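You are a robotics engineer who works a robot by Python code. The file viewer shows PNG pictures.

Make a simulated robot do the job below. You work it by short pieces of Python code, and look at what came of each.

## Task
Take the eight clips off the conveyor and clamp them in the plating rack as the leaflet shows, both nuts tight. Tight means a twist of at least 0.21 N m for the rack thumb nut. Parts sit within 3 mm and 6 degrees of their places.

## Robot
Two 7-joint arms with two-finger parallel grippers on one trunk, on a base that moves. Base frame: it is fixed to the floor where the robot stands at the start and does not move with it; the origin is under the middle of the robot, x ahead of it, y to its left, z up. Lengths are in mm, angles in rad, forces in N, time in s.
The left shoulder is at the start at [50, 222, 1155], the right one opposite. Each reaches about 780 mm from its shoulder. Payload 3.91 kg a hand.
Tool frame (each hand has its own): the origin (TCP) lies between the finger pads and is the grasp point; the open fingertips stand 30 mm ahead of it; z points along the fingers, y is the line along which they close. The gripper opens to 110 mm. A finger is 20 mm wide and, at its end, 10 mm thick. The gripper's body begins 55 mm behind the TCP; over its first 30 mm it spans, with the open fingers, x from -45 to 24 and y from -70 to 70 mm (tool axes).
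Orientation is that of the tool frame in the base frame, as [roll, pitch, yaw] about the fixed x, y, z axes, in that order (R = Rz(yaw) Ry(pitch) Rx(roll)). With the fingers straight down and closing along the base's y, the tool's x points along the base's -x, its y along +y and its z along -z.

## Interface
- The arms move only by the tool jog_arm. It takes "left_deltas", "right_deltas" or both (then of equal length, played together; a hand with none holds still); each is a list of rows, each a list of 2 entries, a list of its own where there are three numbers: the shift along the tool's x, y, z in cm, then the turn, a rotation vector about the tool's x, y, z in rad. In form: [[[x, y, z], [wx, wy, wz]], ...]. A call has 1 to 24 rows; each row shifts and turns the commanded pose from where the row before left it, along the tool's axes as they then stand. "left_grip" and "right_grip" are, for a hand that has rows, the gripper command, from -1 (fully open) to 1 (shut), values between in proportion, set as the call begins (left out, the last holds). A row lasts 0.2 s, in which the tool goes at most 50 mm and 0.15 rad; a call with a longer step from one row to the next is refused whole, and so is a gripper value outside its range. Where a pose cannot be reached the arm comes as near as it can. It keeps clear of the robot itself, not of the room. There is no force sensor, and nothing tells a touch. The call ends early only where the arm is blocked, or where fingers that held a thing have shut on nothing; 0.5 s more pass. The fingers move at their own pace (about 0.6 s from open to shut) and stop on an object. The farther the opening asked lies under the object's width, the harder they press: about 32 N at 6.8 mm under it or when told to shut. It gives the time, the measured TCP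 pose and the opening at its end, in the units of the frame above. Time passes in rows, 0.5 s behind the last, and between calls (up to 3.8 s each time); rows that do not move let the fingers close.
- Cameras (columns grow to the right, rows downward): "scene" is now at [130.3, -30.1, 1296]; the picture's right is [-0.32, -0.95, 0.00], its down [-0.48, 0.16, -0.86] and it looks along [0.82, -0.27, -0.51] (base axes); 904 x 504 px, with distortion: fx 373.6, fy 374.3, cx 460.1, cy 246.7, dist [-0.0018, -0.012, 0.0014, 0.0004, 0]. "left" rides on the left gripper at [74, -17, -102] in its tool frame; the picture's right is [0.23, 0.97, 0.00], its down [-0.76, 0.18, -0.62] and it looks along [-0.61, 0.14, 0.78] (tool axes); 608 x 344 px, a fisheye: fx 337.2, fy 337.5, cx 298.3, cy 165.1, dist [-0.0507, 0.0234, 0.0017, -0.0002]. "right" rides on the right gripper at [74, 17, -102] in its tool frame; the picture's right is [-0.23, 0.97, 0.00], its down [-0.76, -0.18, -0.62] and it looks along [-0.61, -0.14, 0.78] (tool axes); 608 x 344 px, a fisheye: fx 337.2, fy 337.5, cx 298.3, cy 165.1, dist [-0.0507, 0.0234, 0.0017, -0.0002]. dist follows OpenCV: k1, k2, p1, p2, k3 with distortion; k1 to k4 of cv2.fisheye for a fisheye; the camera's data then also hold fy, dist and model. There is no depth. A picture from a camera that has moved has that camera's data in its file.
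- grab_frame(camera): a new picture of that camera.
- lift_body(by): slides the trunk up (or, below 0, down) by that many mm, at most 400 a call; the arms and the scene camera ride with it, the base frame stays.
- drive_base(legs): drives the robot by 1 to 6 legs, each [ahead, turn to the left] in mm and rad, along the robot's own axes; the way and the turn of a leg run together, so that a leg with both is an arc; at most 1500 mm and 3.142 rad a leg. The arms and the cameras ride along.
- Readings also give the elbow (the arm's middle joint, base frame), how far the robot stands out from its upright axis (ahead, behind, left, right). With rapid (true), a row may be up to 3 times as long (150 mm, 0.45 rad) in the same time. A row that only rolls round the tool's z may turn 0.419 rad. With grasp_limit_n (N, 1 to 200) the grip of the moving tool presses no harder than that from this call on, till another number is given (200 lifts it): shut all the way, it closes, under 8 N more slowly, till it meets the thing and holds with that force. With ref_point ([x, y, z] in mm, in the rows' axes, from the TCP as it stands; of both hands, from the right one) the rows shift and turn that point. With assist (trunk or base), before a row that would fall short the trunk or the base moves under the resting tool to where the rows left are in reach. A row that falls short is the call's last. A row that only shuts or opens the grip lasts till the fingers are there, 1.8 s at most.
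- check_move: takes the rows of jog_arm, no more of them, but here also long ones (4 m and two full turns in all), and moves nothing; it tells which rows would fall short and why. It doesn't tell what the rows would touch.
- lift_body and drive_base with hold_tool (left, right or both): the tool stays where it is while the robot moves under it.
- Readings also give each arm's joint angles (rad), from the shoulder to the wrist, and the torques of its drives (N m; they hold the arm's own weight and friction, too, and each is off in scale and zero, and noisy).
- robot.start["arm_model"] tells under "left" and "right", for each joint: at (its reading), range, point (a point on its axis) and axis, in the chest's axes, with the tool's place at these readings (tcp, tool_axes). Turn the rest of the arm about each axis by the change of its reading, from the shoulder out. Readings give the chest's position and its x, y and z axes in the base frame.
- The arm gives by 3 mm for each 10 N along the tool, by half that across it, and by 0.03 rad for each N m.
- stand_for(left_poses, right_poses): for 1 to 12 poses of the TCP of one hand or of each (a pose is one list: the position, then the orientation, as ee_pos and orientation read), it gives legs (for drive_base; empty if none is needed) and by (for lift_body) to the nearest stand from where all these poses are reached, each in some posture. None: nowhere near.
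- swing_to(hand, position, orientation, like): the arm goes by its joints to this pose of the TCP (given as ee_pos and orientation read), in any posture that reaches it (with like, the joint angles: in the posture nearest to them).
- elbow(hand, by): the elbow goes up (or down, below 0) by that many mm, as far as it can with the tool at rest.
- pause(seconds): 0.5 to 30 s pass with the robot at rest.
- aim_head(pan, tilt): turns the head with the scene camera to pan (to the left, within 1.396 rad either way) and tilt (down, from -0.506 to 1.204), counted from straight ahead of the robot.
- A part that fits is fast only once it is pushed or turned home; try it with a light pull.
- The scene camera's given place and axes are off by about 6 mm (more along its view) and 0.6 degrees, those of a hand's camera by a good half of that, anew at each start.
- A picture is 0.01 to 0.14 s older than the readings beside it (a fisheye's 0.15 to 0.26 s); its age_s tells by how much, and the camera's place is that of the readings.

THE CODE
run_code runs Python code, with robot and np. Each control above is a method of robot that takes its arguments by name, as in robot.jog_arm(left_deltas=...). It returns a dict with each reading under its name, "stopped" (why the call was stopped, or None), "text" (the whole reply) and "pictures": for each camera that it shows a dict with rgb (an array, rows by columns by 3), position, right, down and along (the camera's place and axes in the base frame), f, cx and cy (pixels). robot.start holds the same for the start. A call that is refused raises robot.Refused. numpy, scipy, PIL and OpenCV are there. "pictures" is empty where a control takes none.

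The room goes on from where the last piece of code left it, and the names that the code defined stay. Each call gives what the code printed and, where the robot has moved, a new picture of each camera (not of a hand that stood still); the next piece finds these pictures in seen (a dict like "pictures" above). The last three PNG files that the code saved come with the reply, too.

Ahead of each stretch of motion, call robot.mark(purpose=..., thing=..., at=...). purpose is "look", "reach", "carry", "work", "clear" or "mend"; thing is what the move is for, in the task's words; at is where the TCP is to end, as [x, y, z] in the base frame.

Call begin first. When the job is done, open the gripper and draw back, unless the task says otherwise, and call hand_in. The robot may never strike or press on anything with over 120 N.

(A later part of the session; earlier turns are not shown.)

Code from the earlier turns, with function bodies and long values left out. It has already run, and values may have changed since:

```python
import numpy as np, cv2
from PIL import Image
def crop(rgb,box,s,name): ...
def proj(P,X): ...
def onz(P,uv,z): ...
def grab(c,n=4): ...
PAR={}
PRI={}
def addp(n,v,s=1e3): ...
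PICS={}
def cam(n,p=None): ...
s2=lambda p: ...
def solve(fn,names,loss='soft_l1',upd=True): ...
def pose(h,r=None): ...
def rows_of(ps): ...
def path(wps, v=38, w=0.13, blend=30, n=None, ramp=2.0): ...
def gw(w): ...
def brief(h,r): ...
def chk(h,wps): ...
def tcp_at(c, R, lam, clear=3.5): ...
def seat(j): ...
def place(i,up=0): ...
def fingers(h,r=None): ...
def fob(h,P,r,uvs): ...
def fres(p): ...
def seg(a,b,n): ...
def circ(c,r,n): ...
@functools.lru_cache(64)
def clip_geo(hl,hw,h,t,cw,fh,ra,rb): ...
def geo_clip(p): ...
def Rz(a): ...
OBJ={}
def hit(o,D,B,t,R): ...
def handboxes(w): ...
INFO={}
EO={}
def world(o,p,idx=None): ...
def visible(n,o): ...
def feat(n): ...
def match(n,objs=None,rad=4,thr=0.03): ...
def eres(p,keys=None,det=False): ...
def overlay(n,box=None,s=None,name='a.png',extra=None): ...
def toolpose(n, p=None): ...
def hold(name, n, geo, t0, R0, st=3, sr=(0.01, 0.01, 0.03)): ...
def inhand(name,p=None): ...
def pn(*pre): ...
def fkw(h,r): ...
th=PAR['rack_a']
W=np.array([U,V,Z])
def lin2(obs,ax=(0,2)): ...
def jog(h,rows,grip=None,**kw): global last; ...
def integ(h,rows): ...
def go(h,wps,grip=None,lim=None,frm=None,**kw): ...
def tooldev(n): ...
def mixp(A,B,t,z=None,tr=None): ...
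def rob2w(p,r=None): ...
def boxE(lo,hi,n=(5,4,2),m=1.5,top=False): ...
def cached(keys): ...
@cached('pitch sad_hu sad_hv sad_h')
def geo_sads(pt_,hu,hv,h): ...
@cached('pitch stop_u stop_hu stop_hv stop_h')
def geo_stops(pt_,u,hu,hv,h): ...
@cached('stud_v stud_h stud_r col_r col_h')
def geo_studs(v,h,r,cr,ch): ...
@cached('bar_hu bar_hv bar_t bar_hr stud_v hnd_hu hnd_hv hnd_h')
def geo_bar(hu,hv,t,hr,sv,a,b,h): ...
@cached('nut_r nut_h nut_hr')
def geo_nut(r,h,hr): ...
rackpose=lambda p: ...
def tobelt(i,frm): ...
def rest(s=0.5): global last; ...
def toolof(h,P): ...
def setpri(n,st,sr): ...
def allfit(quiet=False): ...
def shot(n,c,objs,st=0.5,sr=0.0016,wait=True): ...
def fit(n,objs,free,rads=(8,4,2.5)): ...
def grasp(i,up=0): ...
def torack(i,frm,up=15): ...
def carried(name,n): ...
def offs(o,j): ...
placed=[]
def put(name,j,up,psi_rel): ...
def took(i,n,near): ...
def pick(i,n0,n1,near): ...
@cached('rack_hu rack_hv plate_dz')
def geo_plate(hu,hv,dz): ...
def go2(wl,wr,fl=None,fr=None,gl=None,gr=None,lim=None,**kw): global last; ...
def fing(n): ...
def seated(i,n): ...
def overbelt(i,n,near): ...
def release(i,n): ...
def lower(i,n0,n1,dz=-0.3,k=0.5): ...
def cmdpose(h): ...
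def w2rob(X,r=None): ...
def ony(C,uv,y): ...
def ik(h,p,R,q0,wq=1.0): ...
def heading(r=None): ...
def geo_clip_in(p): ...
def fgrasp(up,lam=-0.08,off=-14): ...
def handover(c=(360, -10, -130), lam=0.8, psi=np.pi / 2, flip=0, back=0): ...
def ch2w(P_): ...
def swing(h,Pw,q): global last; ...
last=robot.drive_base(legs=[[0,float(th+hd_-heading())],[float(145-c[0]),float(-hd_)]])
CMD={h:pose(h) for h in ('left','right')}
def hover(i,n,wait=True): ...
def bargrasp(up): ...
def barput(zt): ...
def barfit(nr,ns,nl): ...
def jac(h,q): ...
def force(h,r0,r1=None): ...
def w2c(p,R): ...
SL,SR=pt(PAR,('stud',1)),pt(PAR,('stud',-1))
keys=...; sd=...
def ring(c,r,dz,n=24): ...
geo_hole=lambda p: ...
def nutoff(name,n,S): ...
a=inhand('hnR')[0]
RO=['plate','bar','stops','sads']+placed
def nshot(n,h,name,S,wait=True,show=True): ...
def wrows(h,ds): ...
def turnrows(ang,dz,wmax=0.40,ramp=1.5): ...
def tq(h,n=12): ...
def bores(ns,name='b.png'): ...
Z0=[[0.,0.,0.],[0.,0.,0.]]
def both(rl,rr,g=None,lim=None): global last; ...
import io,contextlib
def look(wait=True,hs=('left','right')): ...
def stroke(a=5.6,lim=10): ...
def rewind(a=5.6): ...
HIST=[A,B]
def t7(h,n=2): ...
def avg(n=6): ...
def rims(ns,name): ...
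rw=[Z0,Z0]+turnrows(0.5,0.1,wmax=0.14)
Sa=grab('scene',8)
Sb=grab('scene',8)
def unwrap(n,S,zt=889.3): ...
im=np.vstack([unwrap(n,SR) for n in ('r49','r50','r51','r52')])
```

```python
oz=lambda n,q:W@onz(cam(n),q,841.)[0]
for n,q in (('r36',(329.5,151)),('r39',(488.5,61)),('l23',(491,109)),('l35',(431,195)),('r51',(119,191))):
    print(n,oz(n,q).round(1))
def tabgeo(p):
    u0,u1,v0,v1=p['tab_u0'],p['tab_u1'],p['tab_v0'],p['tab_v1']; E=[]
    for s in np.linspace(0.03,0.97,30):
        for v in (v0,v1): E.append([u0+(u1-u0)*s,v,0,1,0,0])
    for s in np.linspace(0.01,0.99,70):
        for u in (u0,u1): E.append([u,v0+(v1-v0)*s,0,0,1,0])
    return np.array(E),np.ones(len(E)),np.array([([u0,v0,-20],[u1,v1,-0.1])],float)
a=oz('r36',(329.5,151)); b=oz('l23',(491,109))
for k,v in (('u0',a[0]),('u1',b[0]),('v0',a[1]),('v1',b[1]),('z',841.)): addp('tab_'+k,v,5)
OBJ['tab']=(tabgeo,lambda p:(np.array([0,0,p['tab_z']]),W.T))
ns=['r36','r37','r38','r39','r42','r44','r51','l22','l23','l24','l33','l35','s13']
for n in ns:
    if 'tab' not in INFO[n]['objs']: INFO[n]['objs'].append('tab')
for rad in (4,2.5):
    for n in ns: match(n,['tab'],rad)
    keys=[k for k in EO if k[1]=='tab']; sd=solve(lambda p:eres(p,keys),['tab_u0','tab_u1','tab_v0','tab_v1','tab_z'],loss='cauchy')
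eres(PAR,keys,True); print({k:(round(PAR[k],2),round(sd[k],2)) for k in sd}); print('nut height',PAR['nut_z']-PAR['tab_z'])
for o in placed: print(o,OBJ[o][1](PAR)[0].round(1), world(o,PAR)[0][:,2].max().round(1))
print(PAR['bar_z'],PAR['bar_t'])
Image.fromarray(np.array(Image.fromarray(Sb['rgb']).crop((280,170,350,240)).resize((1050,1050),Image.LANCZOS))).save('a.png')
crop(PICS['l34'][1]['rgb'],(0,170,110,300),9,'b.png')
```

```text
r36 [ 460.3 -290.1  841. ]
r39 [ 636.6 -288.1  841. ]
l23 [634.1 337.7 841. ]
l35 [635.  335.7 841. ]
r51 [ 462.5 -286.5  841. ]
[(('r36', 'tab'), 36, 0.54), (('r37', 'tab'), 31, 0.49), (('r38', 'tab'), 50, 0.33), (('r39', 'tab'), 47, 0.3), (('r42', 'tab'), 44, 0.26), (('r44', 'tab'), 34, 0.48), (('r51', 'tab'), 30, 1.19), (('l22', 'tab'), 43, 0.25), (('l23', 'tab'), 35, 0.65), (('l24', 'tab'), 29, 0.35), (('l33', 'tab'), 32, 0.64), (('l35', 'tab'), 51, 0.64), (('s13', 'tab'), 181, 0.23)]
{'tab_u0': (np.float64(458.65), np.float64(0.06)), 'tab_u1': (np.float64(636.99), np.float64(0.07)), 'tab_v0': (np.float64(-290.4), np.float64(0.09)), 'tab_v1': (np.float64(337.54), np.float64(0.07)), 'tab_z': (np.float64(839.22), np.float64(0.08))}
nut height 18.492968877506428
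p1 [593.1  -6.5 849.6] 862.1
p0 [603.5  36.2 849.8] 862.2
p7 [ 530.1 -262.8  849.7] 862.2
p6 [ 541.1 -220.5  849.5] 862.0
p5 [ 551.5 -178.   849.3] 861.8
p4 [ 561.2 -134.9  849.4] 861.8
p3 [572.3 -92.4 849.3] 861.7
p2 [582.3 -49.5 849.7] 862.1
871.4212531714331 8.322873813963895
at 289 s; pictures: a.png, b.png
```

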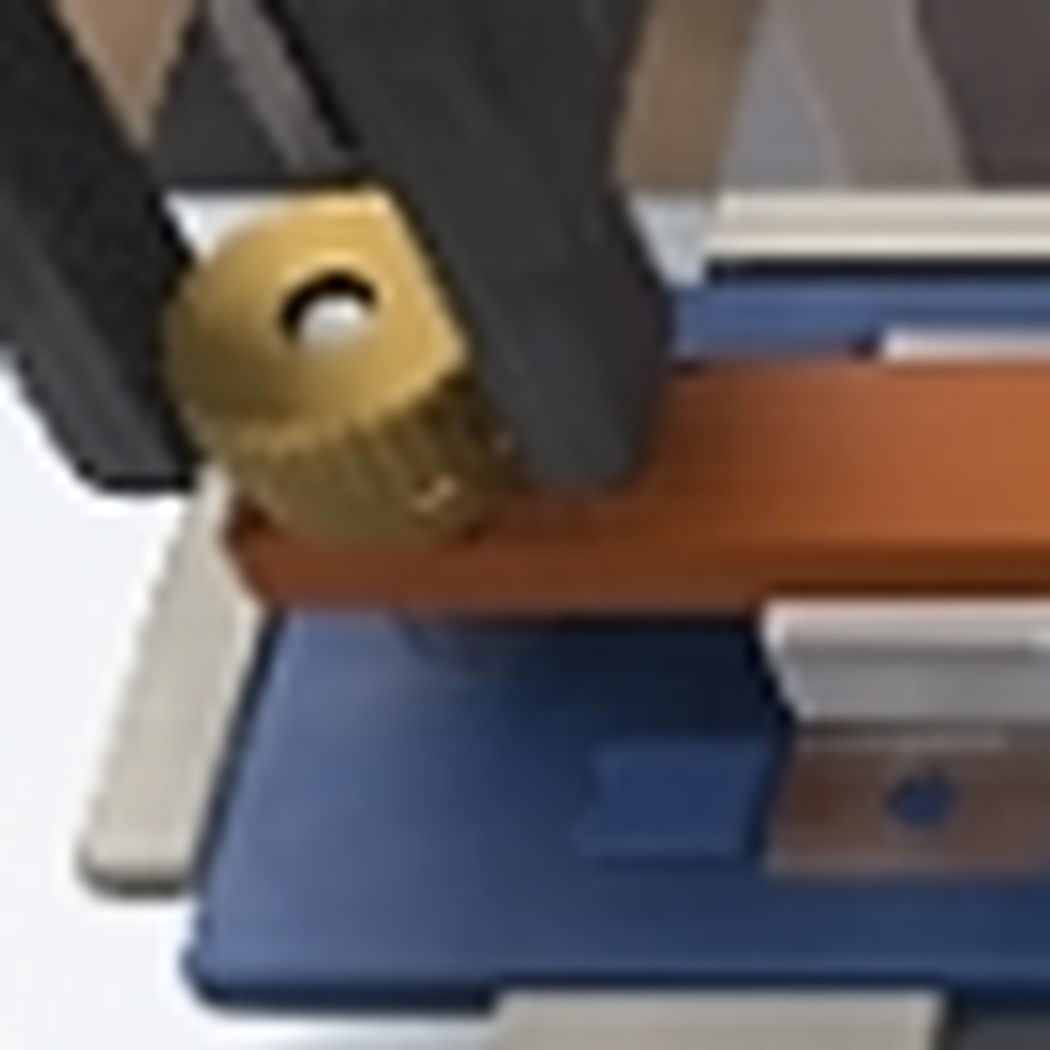

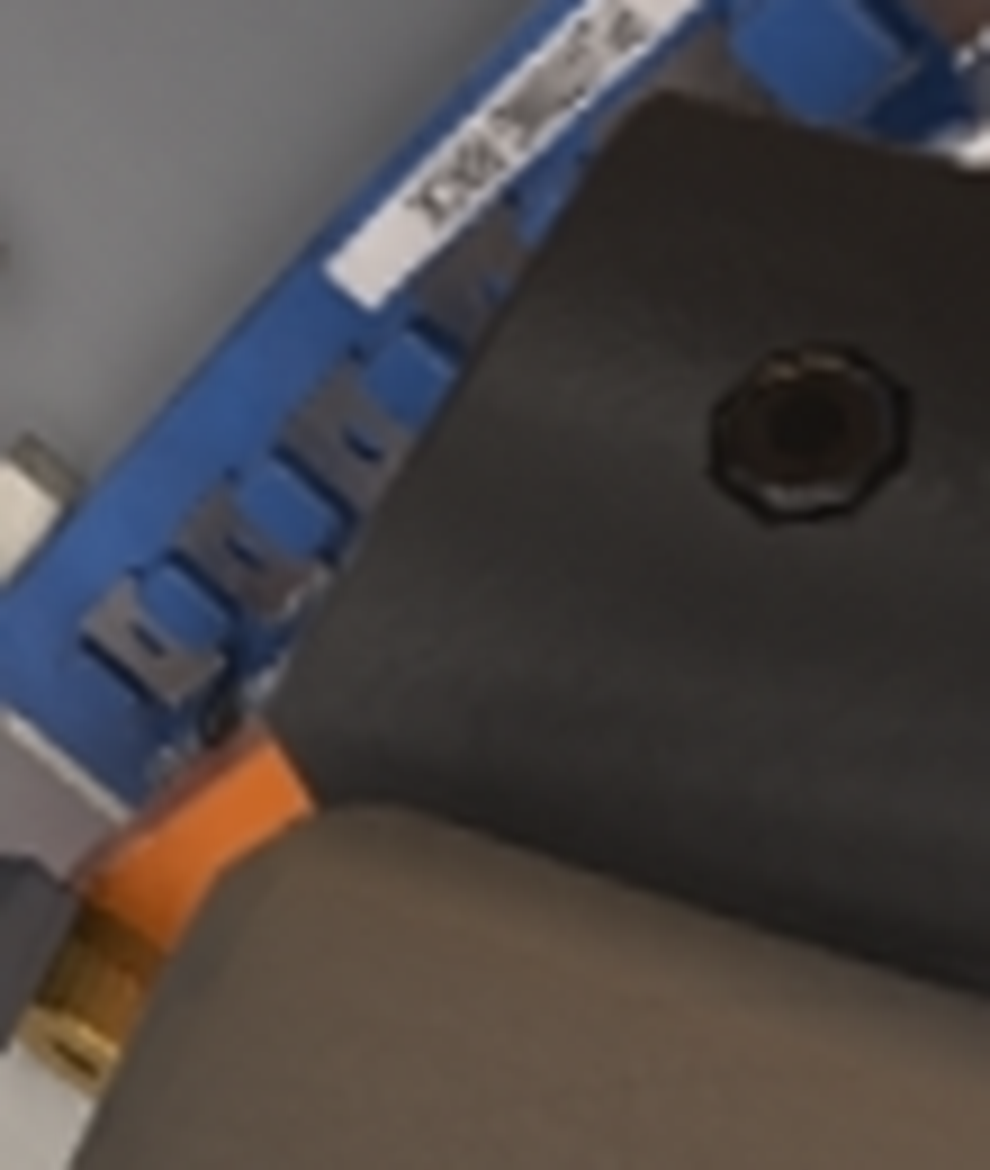

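```python
pl,Rl=CMD['left']; pr,Rr2=CMD['right']
el=pl+W.T@[-60,50,120]; er=pr+W.T@[-60,-50,120]
robot.mark(purpose='clear',thing='both thumb nuts',at=er.tolist())
wl=[(pl,Rl),(pl+[0,0,45],Rl),(el,Rl)]; wr=[(pr,Rr2),(pr+[0,0,45],Rr2),(er,Rr2)]
both([Z0],[Z0],g=50)
assert last['left_width']>42 and last['right_width']>42
both(rows_of(path(wl,n=7,blend=18)),rows_of(path(wr,n=7,blend=18)))
shot('s14','scene',RO)
for k in range(3):
    for t in 'tr': PAR[f's14_{t}{k}']=PAR[f's13_{t}{k}']; PRI[f's14_{t}{k}']=PRI[f's13_{t}{k}']
fit('s14',['plate','bar']+placed,['s14'],rads=(3,2,1.8))
overlay('s14',(270,165,640,250),name='a.png'); crop(PICS['s14'][1]['rgb'],(270,165,640,250),5,'b.png')
for o in placed:
    t=OBJ[o][1](PAR)[0]; j=int(np.argmin([np.linalg.norm(t-seat(j)) for j in range(8)])); offs(o,j)
```

```text
rows 1 dt 0.5
left t 289.3 pos [613.3, 80.5, 905.4] ori [-3.139, -0.001, 2.932] w 49.9 q [1.426, 0.855, -1.592, 1.824, -1.693, 1.466, -2.136] tq [15.09, 1.54, 7.91, -0.76, -0.03, 0.32, -0.1] elbow [495.5, 342.3, 1126.6] chest [143.3, -17.8, 1156.8] STOP: None
right t 289.3 pos [520.0, -309.2, 903.7] ori [3.139, 0.0, 1.386] w 49.6 q [1.281, 0.808, -1.407, 1.813, 1.365, -1.573, 2.503] tq [9.74, 0.89, 6.71, 1.28, -0.07, -0.17, 0.05] elbow [295.2, -490.4, 1098.0] chest [143.3, -17.8, 1156.8] STOP: None
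rows 7 dt 1.8
left t 291.1 pos [569.0, 145.3, 1025.7] ori [-3.137, 0.001, 2.931] w 49.9 q [1.628, 1.121, -1.429, 2.07, -1.454, 1.723, -2.15] tq [12.85, 0.08, 7.6, -1.87, 0.04, 0.44, -0.1] elbow [446.0, 402.5, 1167.7] chest [143.3, -17.8, 1157.0] STOP: None
right t 291.1 pos [447.9, -342.0, 1025.1] ori [3.139, 0.0, 1.386] w 49.6 q [1.471, 1.058, -1.248, 2.082, 1.642, -1.799, 2.539] tq [8.05, -0.54, 6.03, -0.64, -0.03, -0.13, -0.02] elbow [233.0, -526.5, 1145.4] chest [143.3, -17.8, 1157.0] STOP: None
[(('s14', 'plate'), 82, 0.2), (('s14', 'bar'), 177, 0.39), (('s14', 'p1'), 68, 0.24), (('s14', 'p0'), 66, 0.22), (('s14', 'p7'), 54, 0.39), (('s14', 'p6'), 68, 0.1), (('s14', 'p5'), 68, 0.12), (('s14', 'p4'), 47, 0.18), (('s14', 'p3'), 56, 0.34), (('s14', 'p2'), 63, 0.45)]
   s14_t0=-0.799 s14_r0=0.002 s14_t1=-0.212 s14_r1=0.001 s14_t2=0.861 s14_r2=0.001
p1 from seat 1 [0.22 0.25 0.07] [0.    0.    0.003]
p0 from seat 0 [0.24 0.2  0.23] [0.    0.    0.004]
p7 from seat 7 [-0.12  0.55  0.15] [ 0.  0. -0.]
p6 from seat 6 [ 0.5   0.23 -0.03] [ 0.  0. -0.]
p5 from seat 5 [ 0.57 -0.04 -0.24] [0.    0.    0.005]
p4 from seat 4 [-0.25  0.06 -0.2 ] [ 0.     0.    -0.001]
p3 from seat 3 [ 0.4  -0.11 -0.28] [ 0.     0.    -0.001]
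p2 from seat 2 [-0.02 -0.07  0.11] [0.   0.   0.01]
at 292 s; pictures: scene, right, left, a.png, b.png
```

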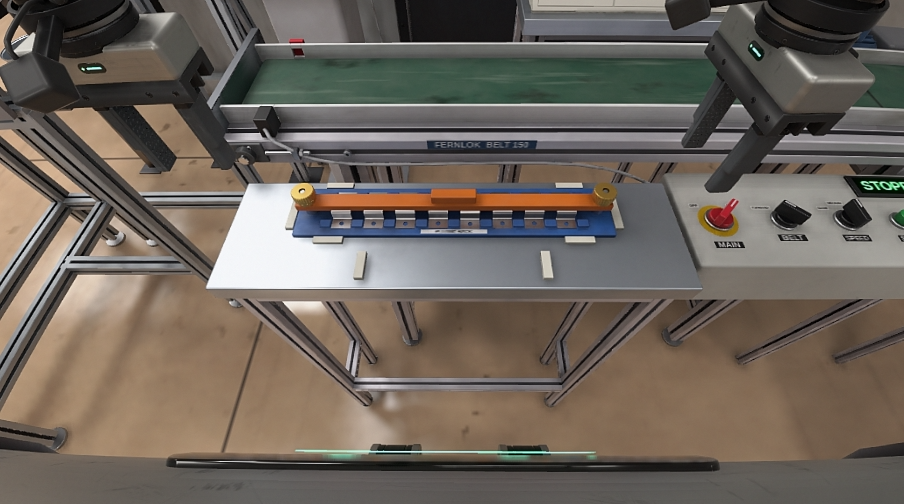

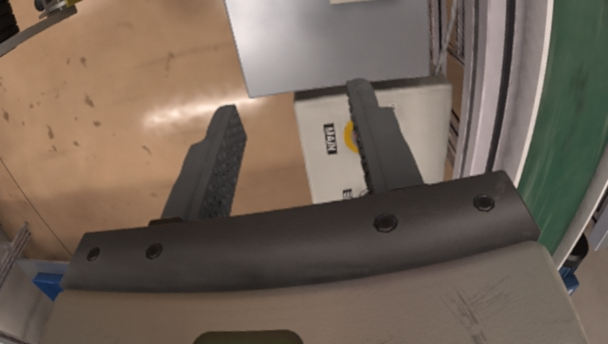

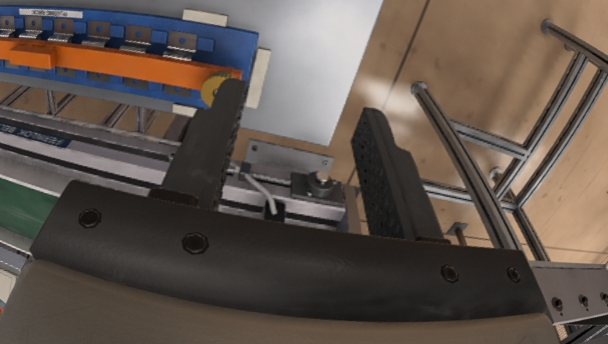

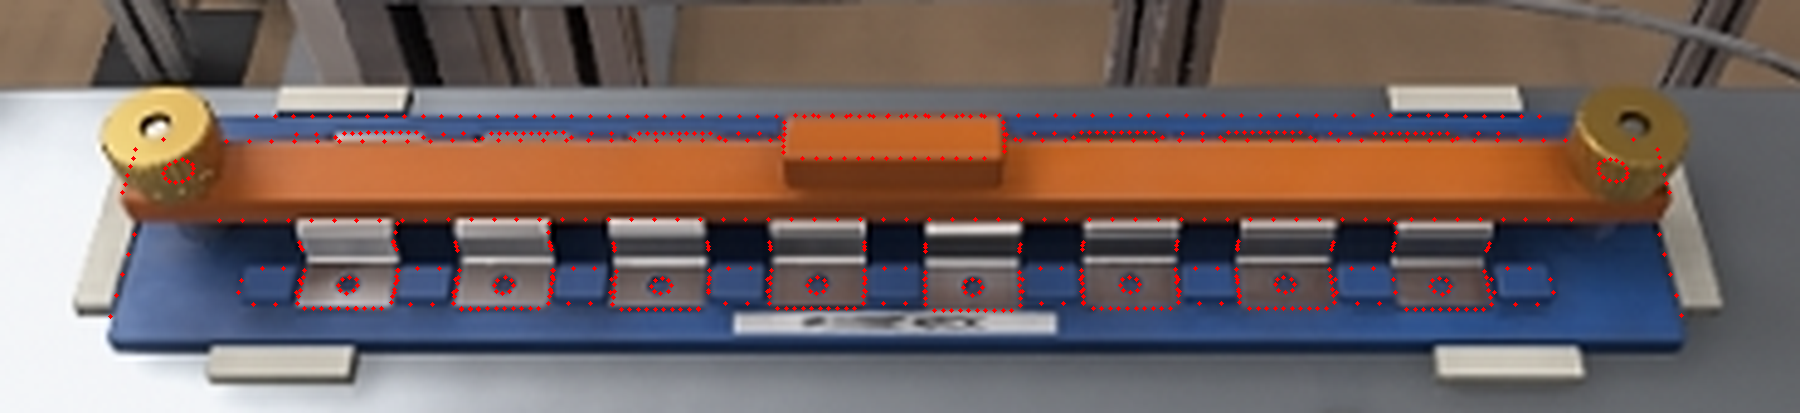

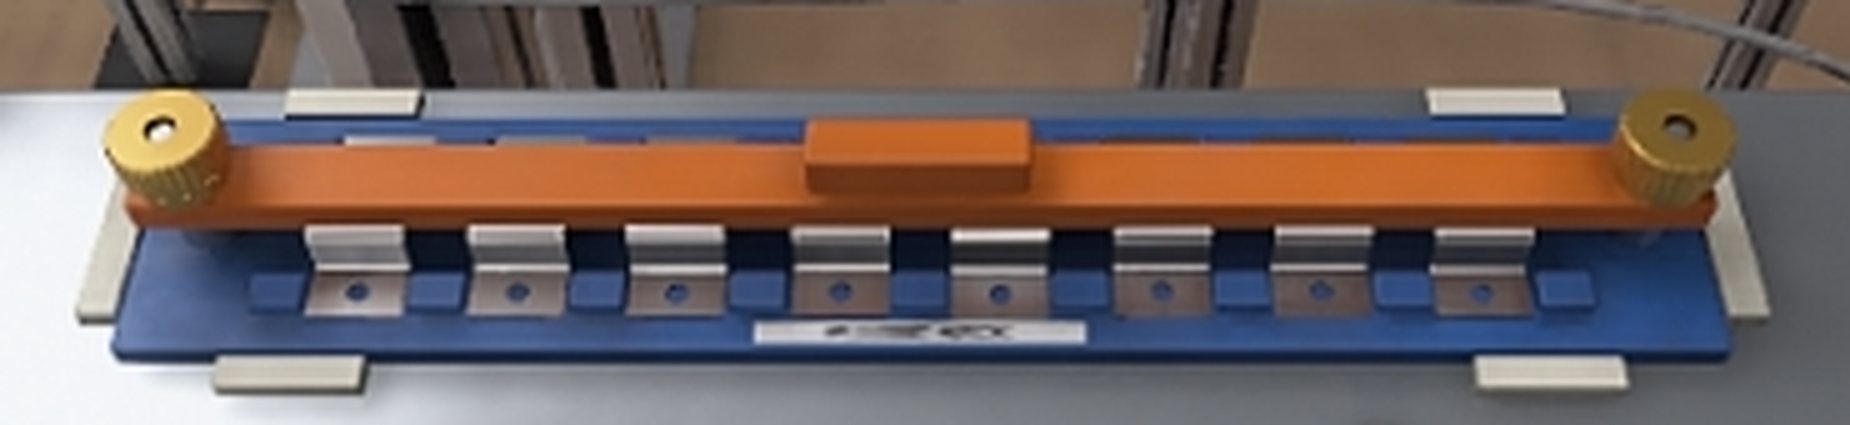

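Request:
hand_in()

```text
Handed in.
```

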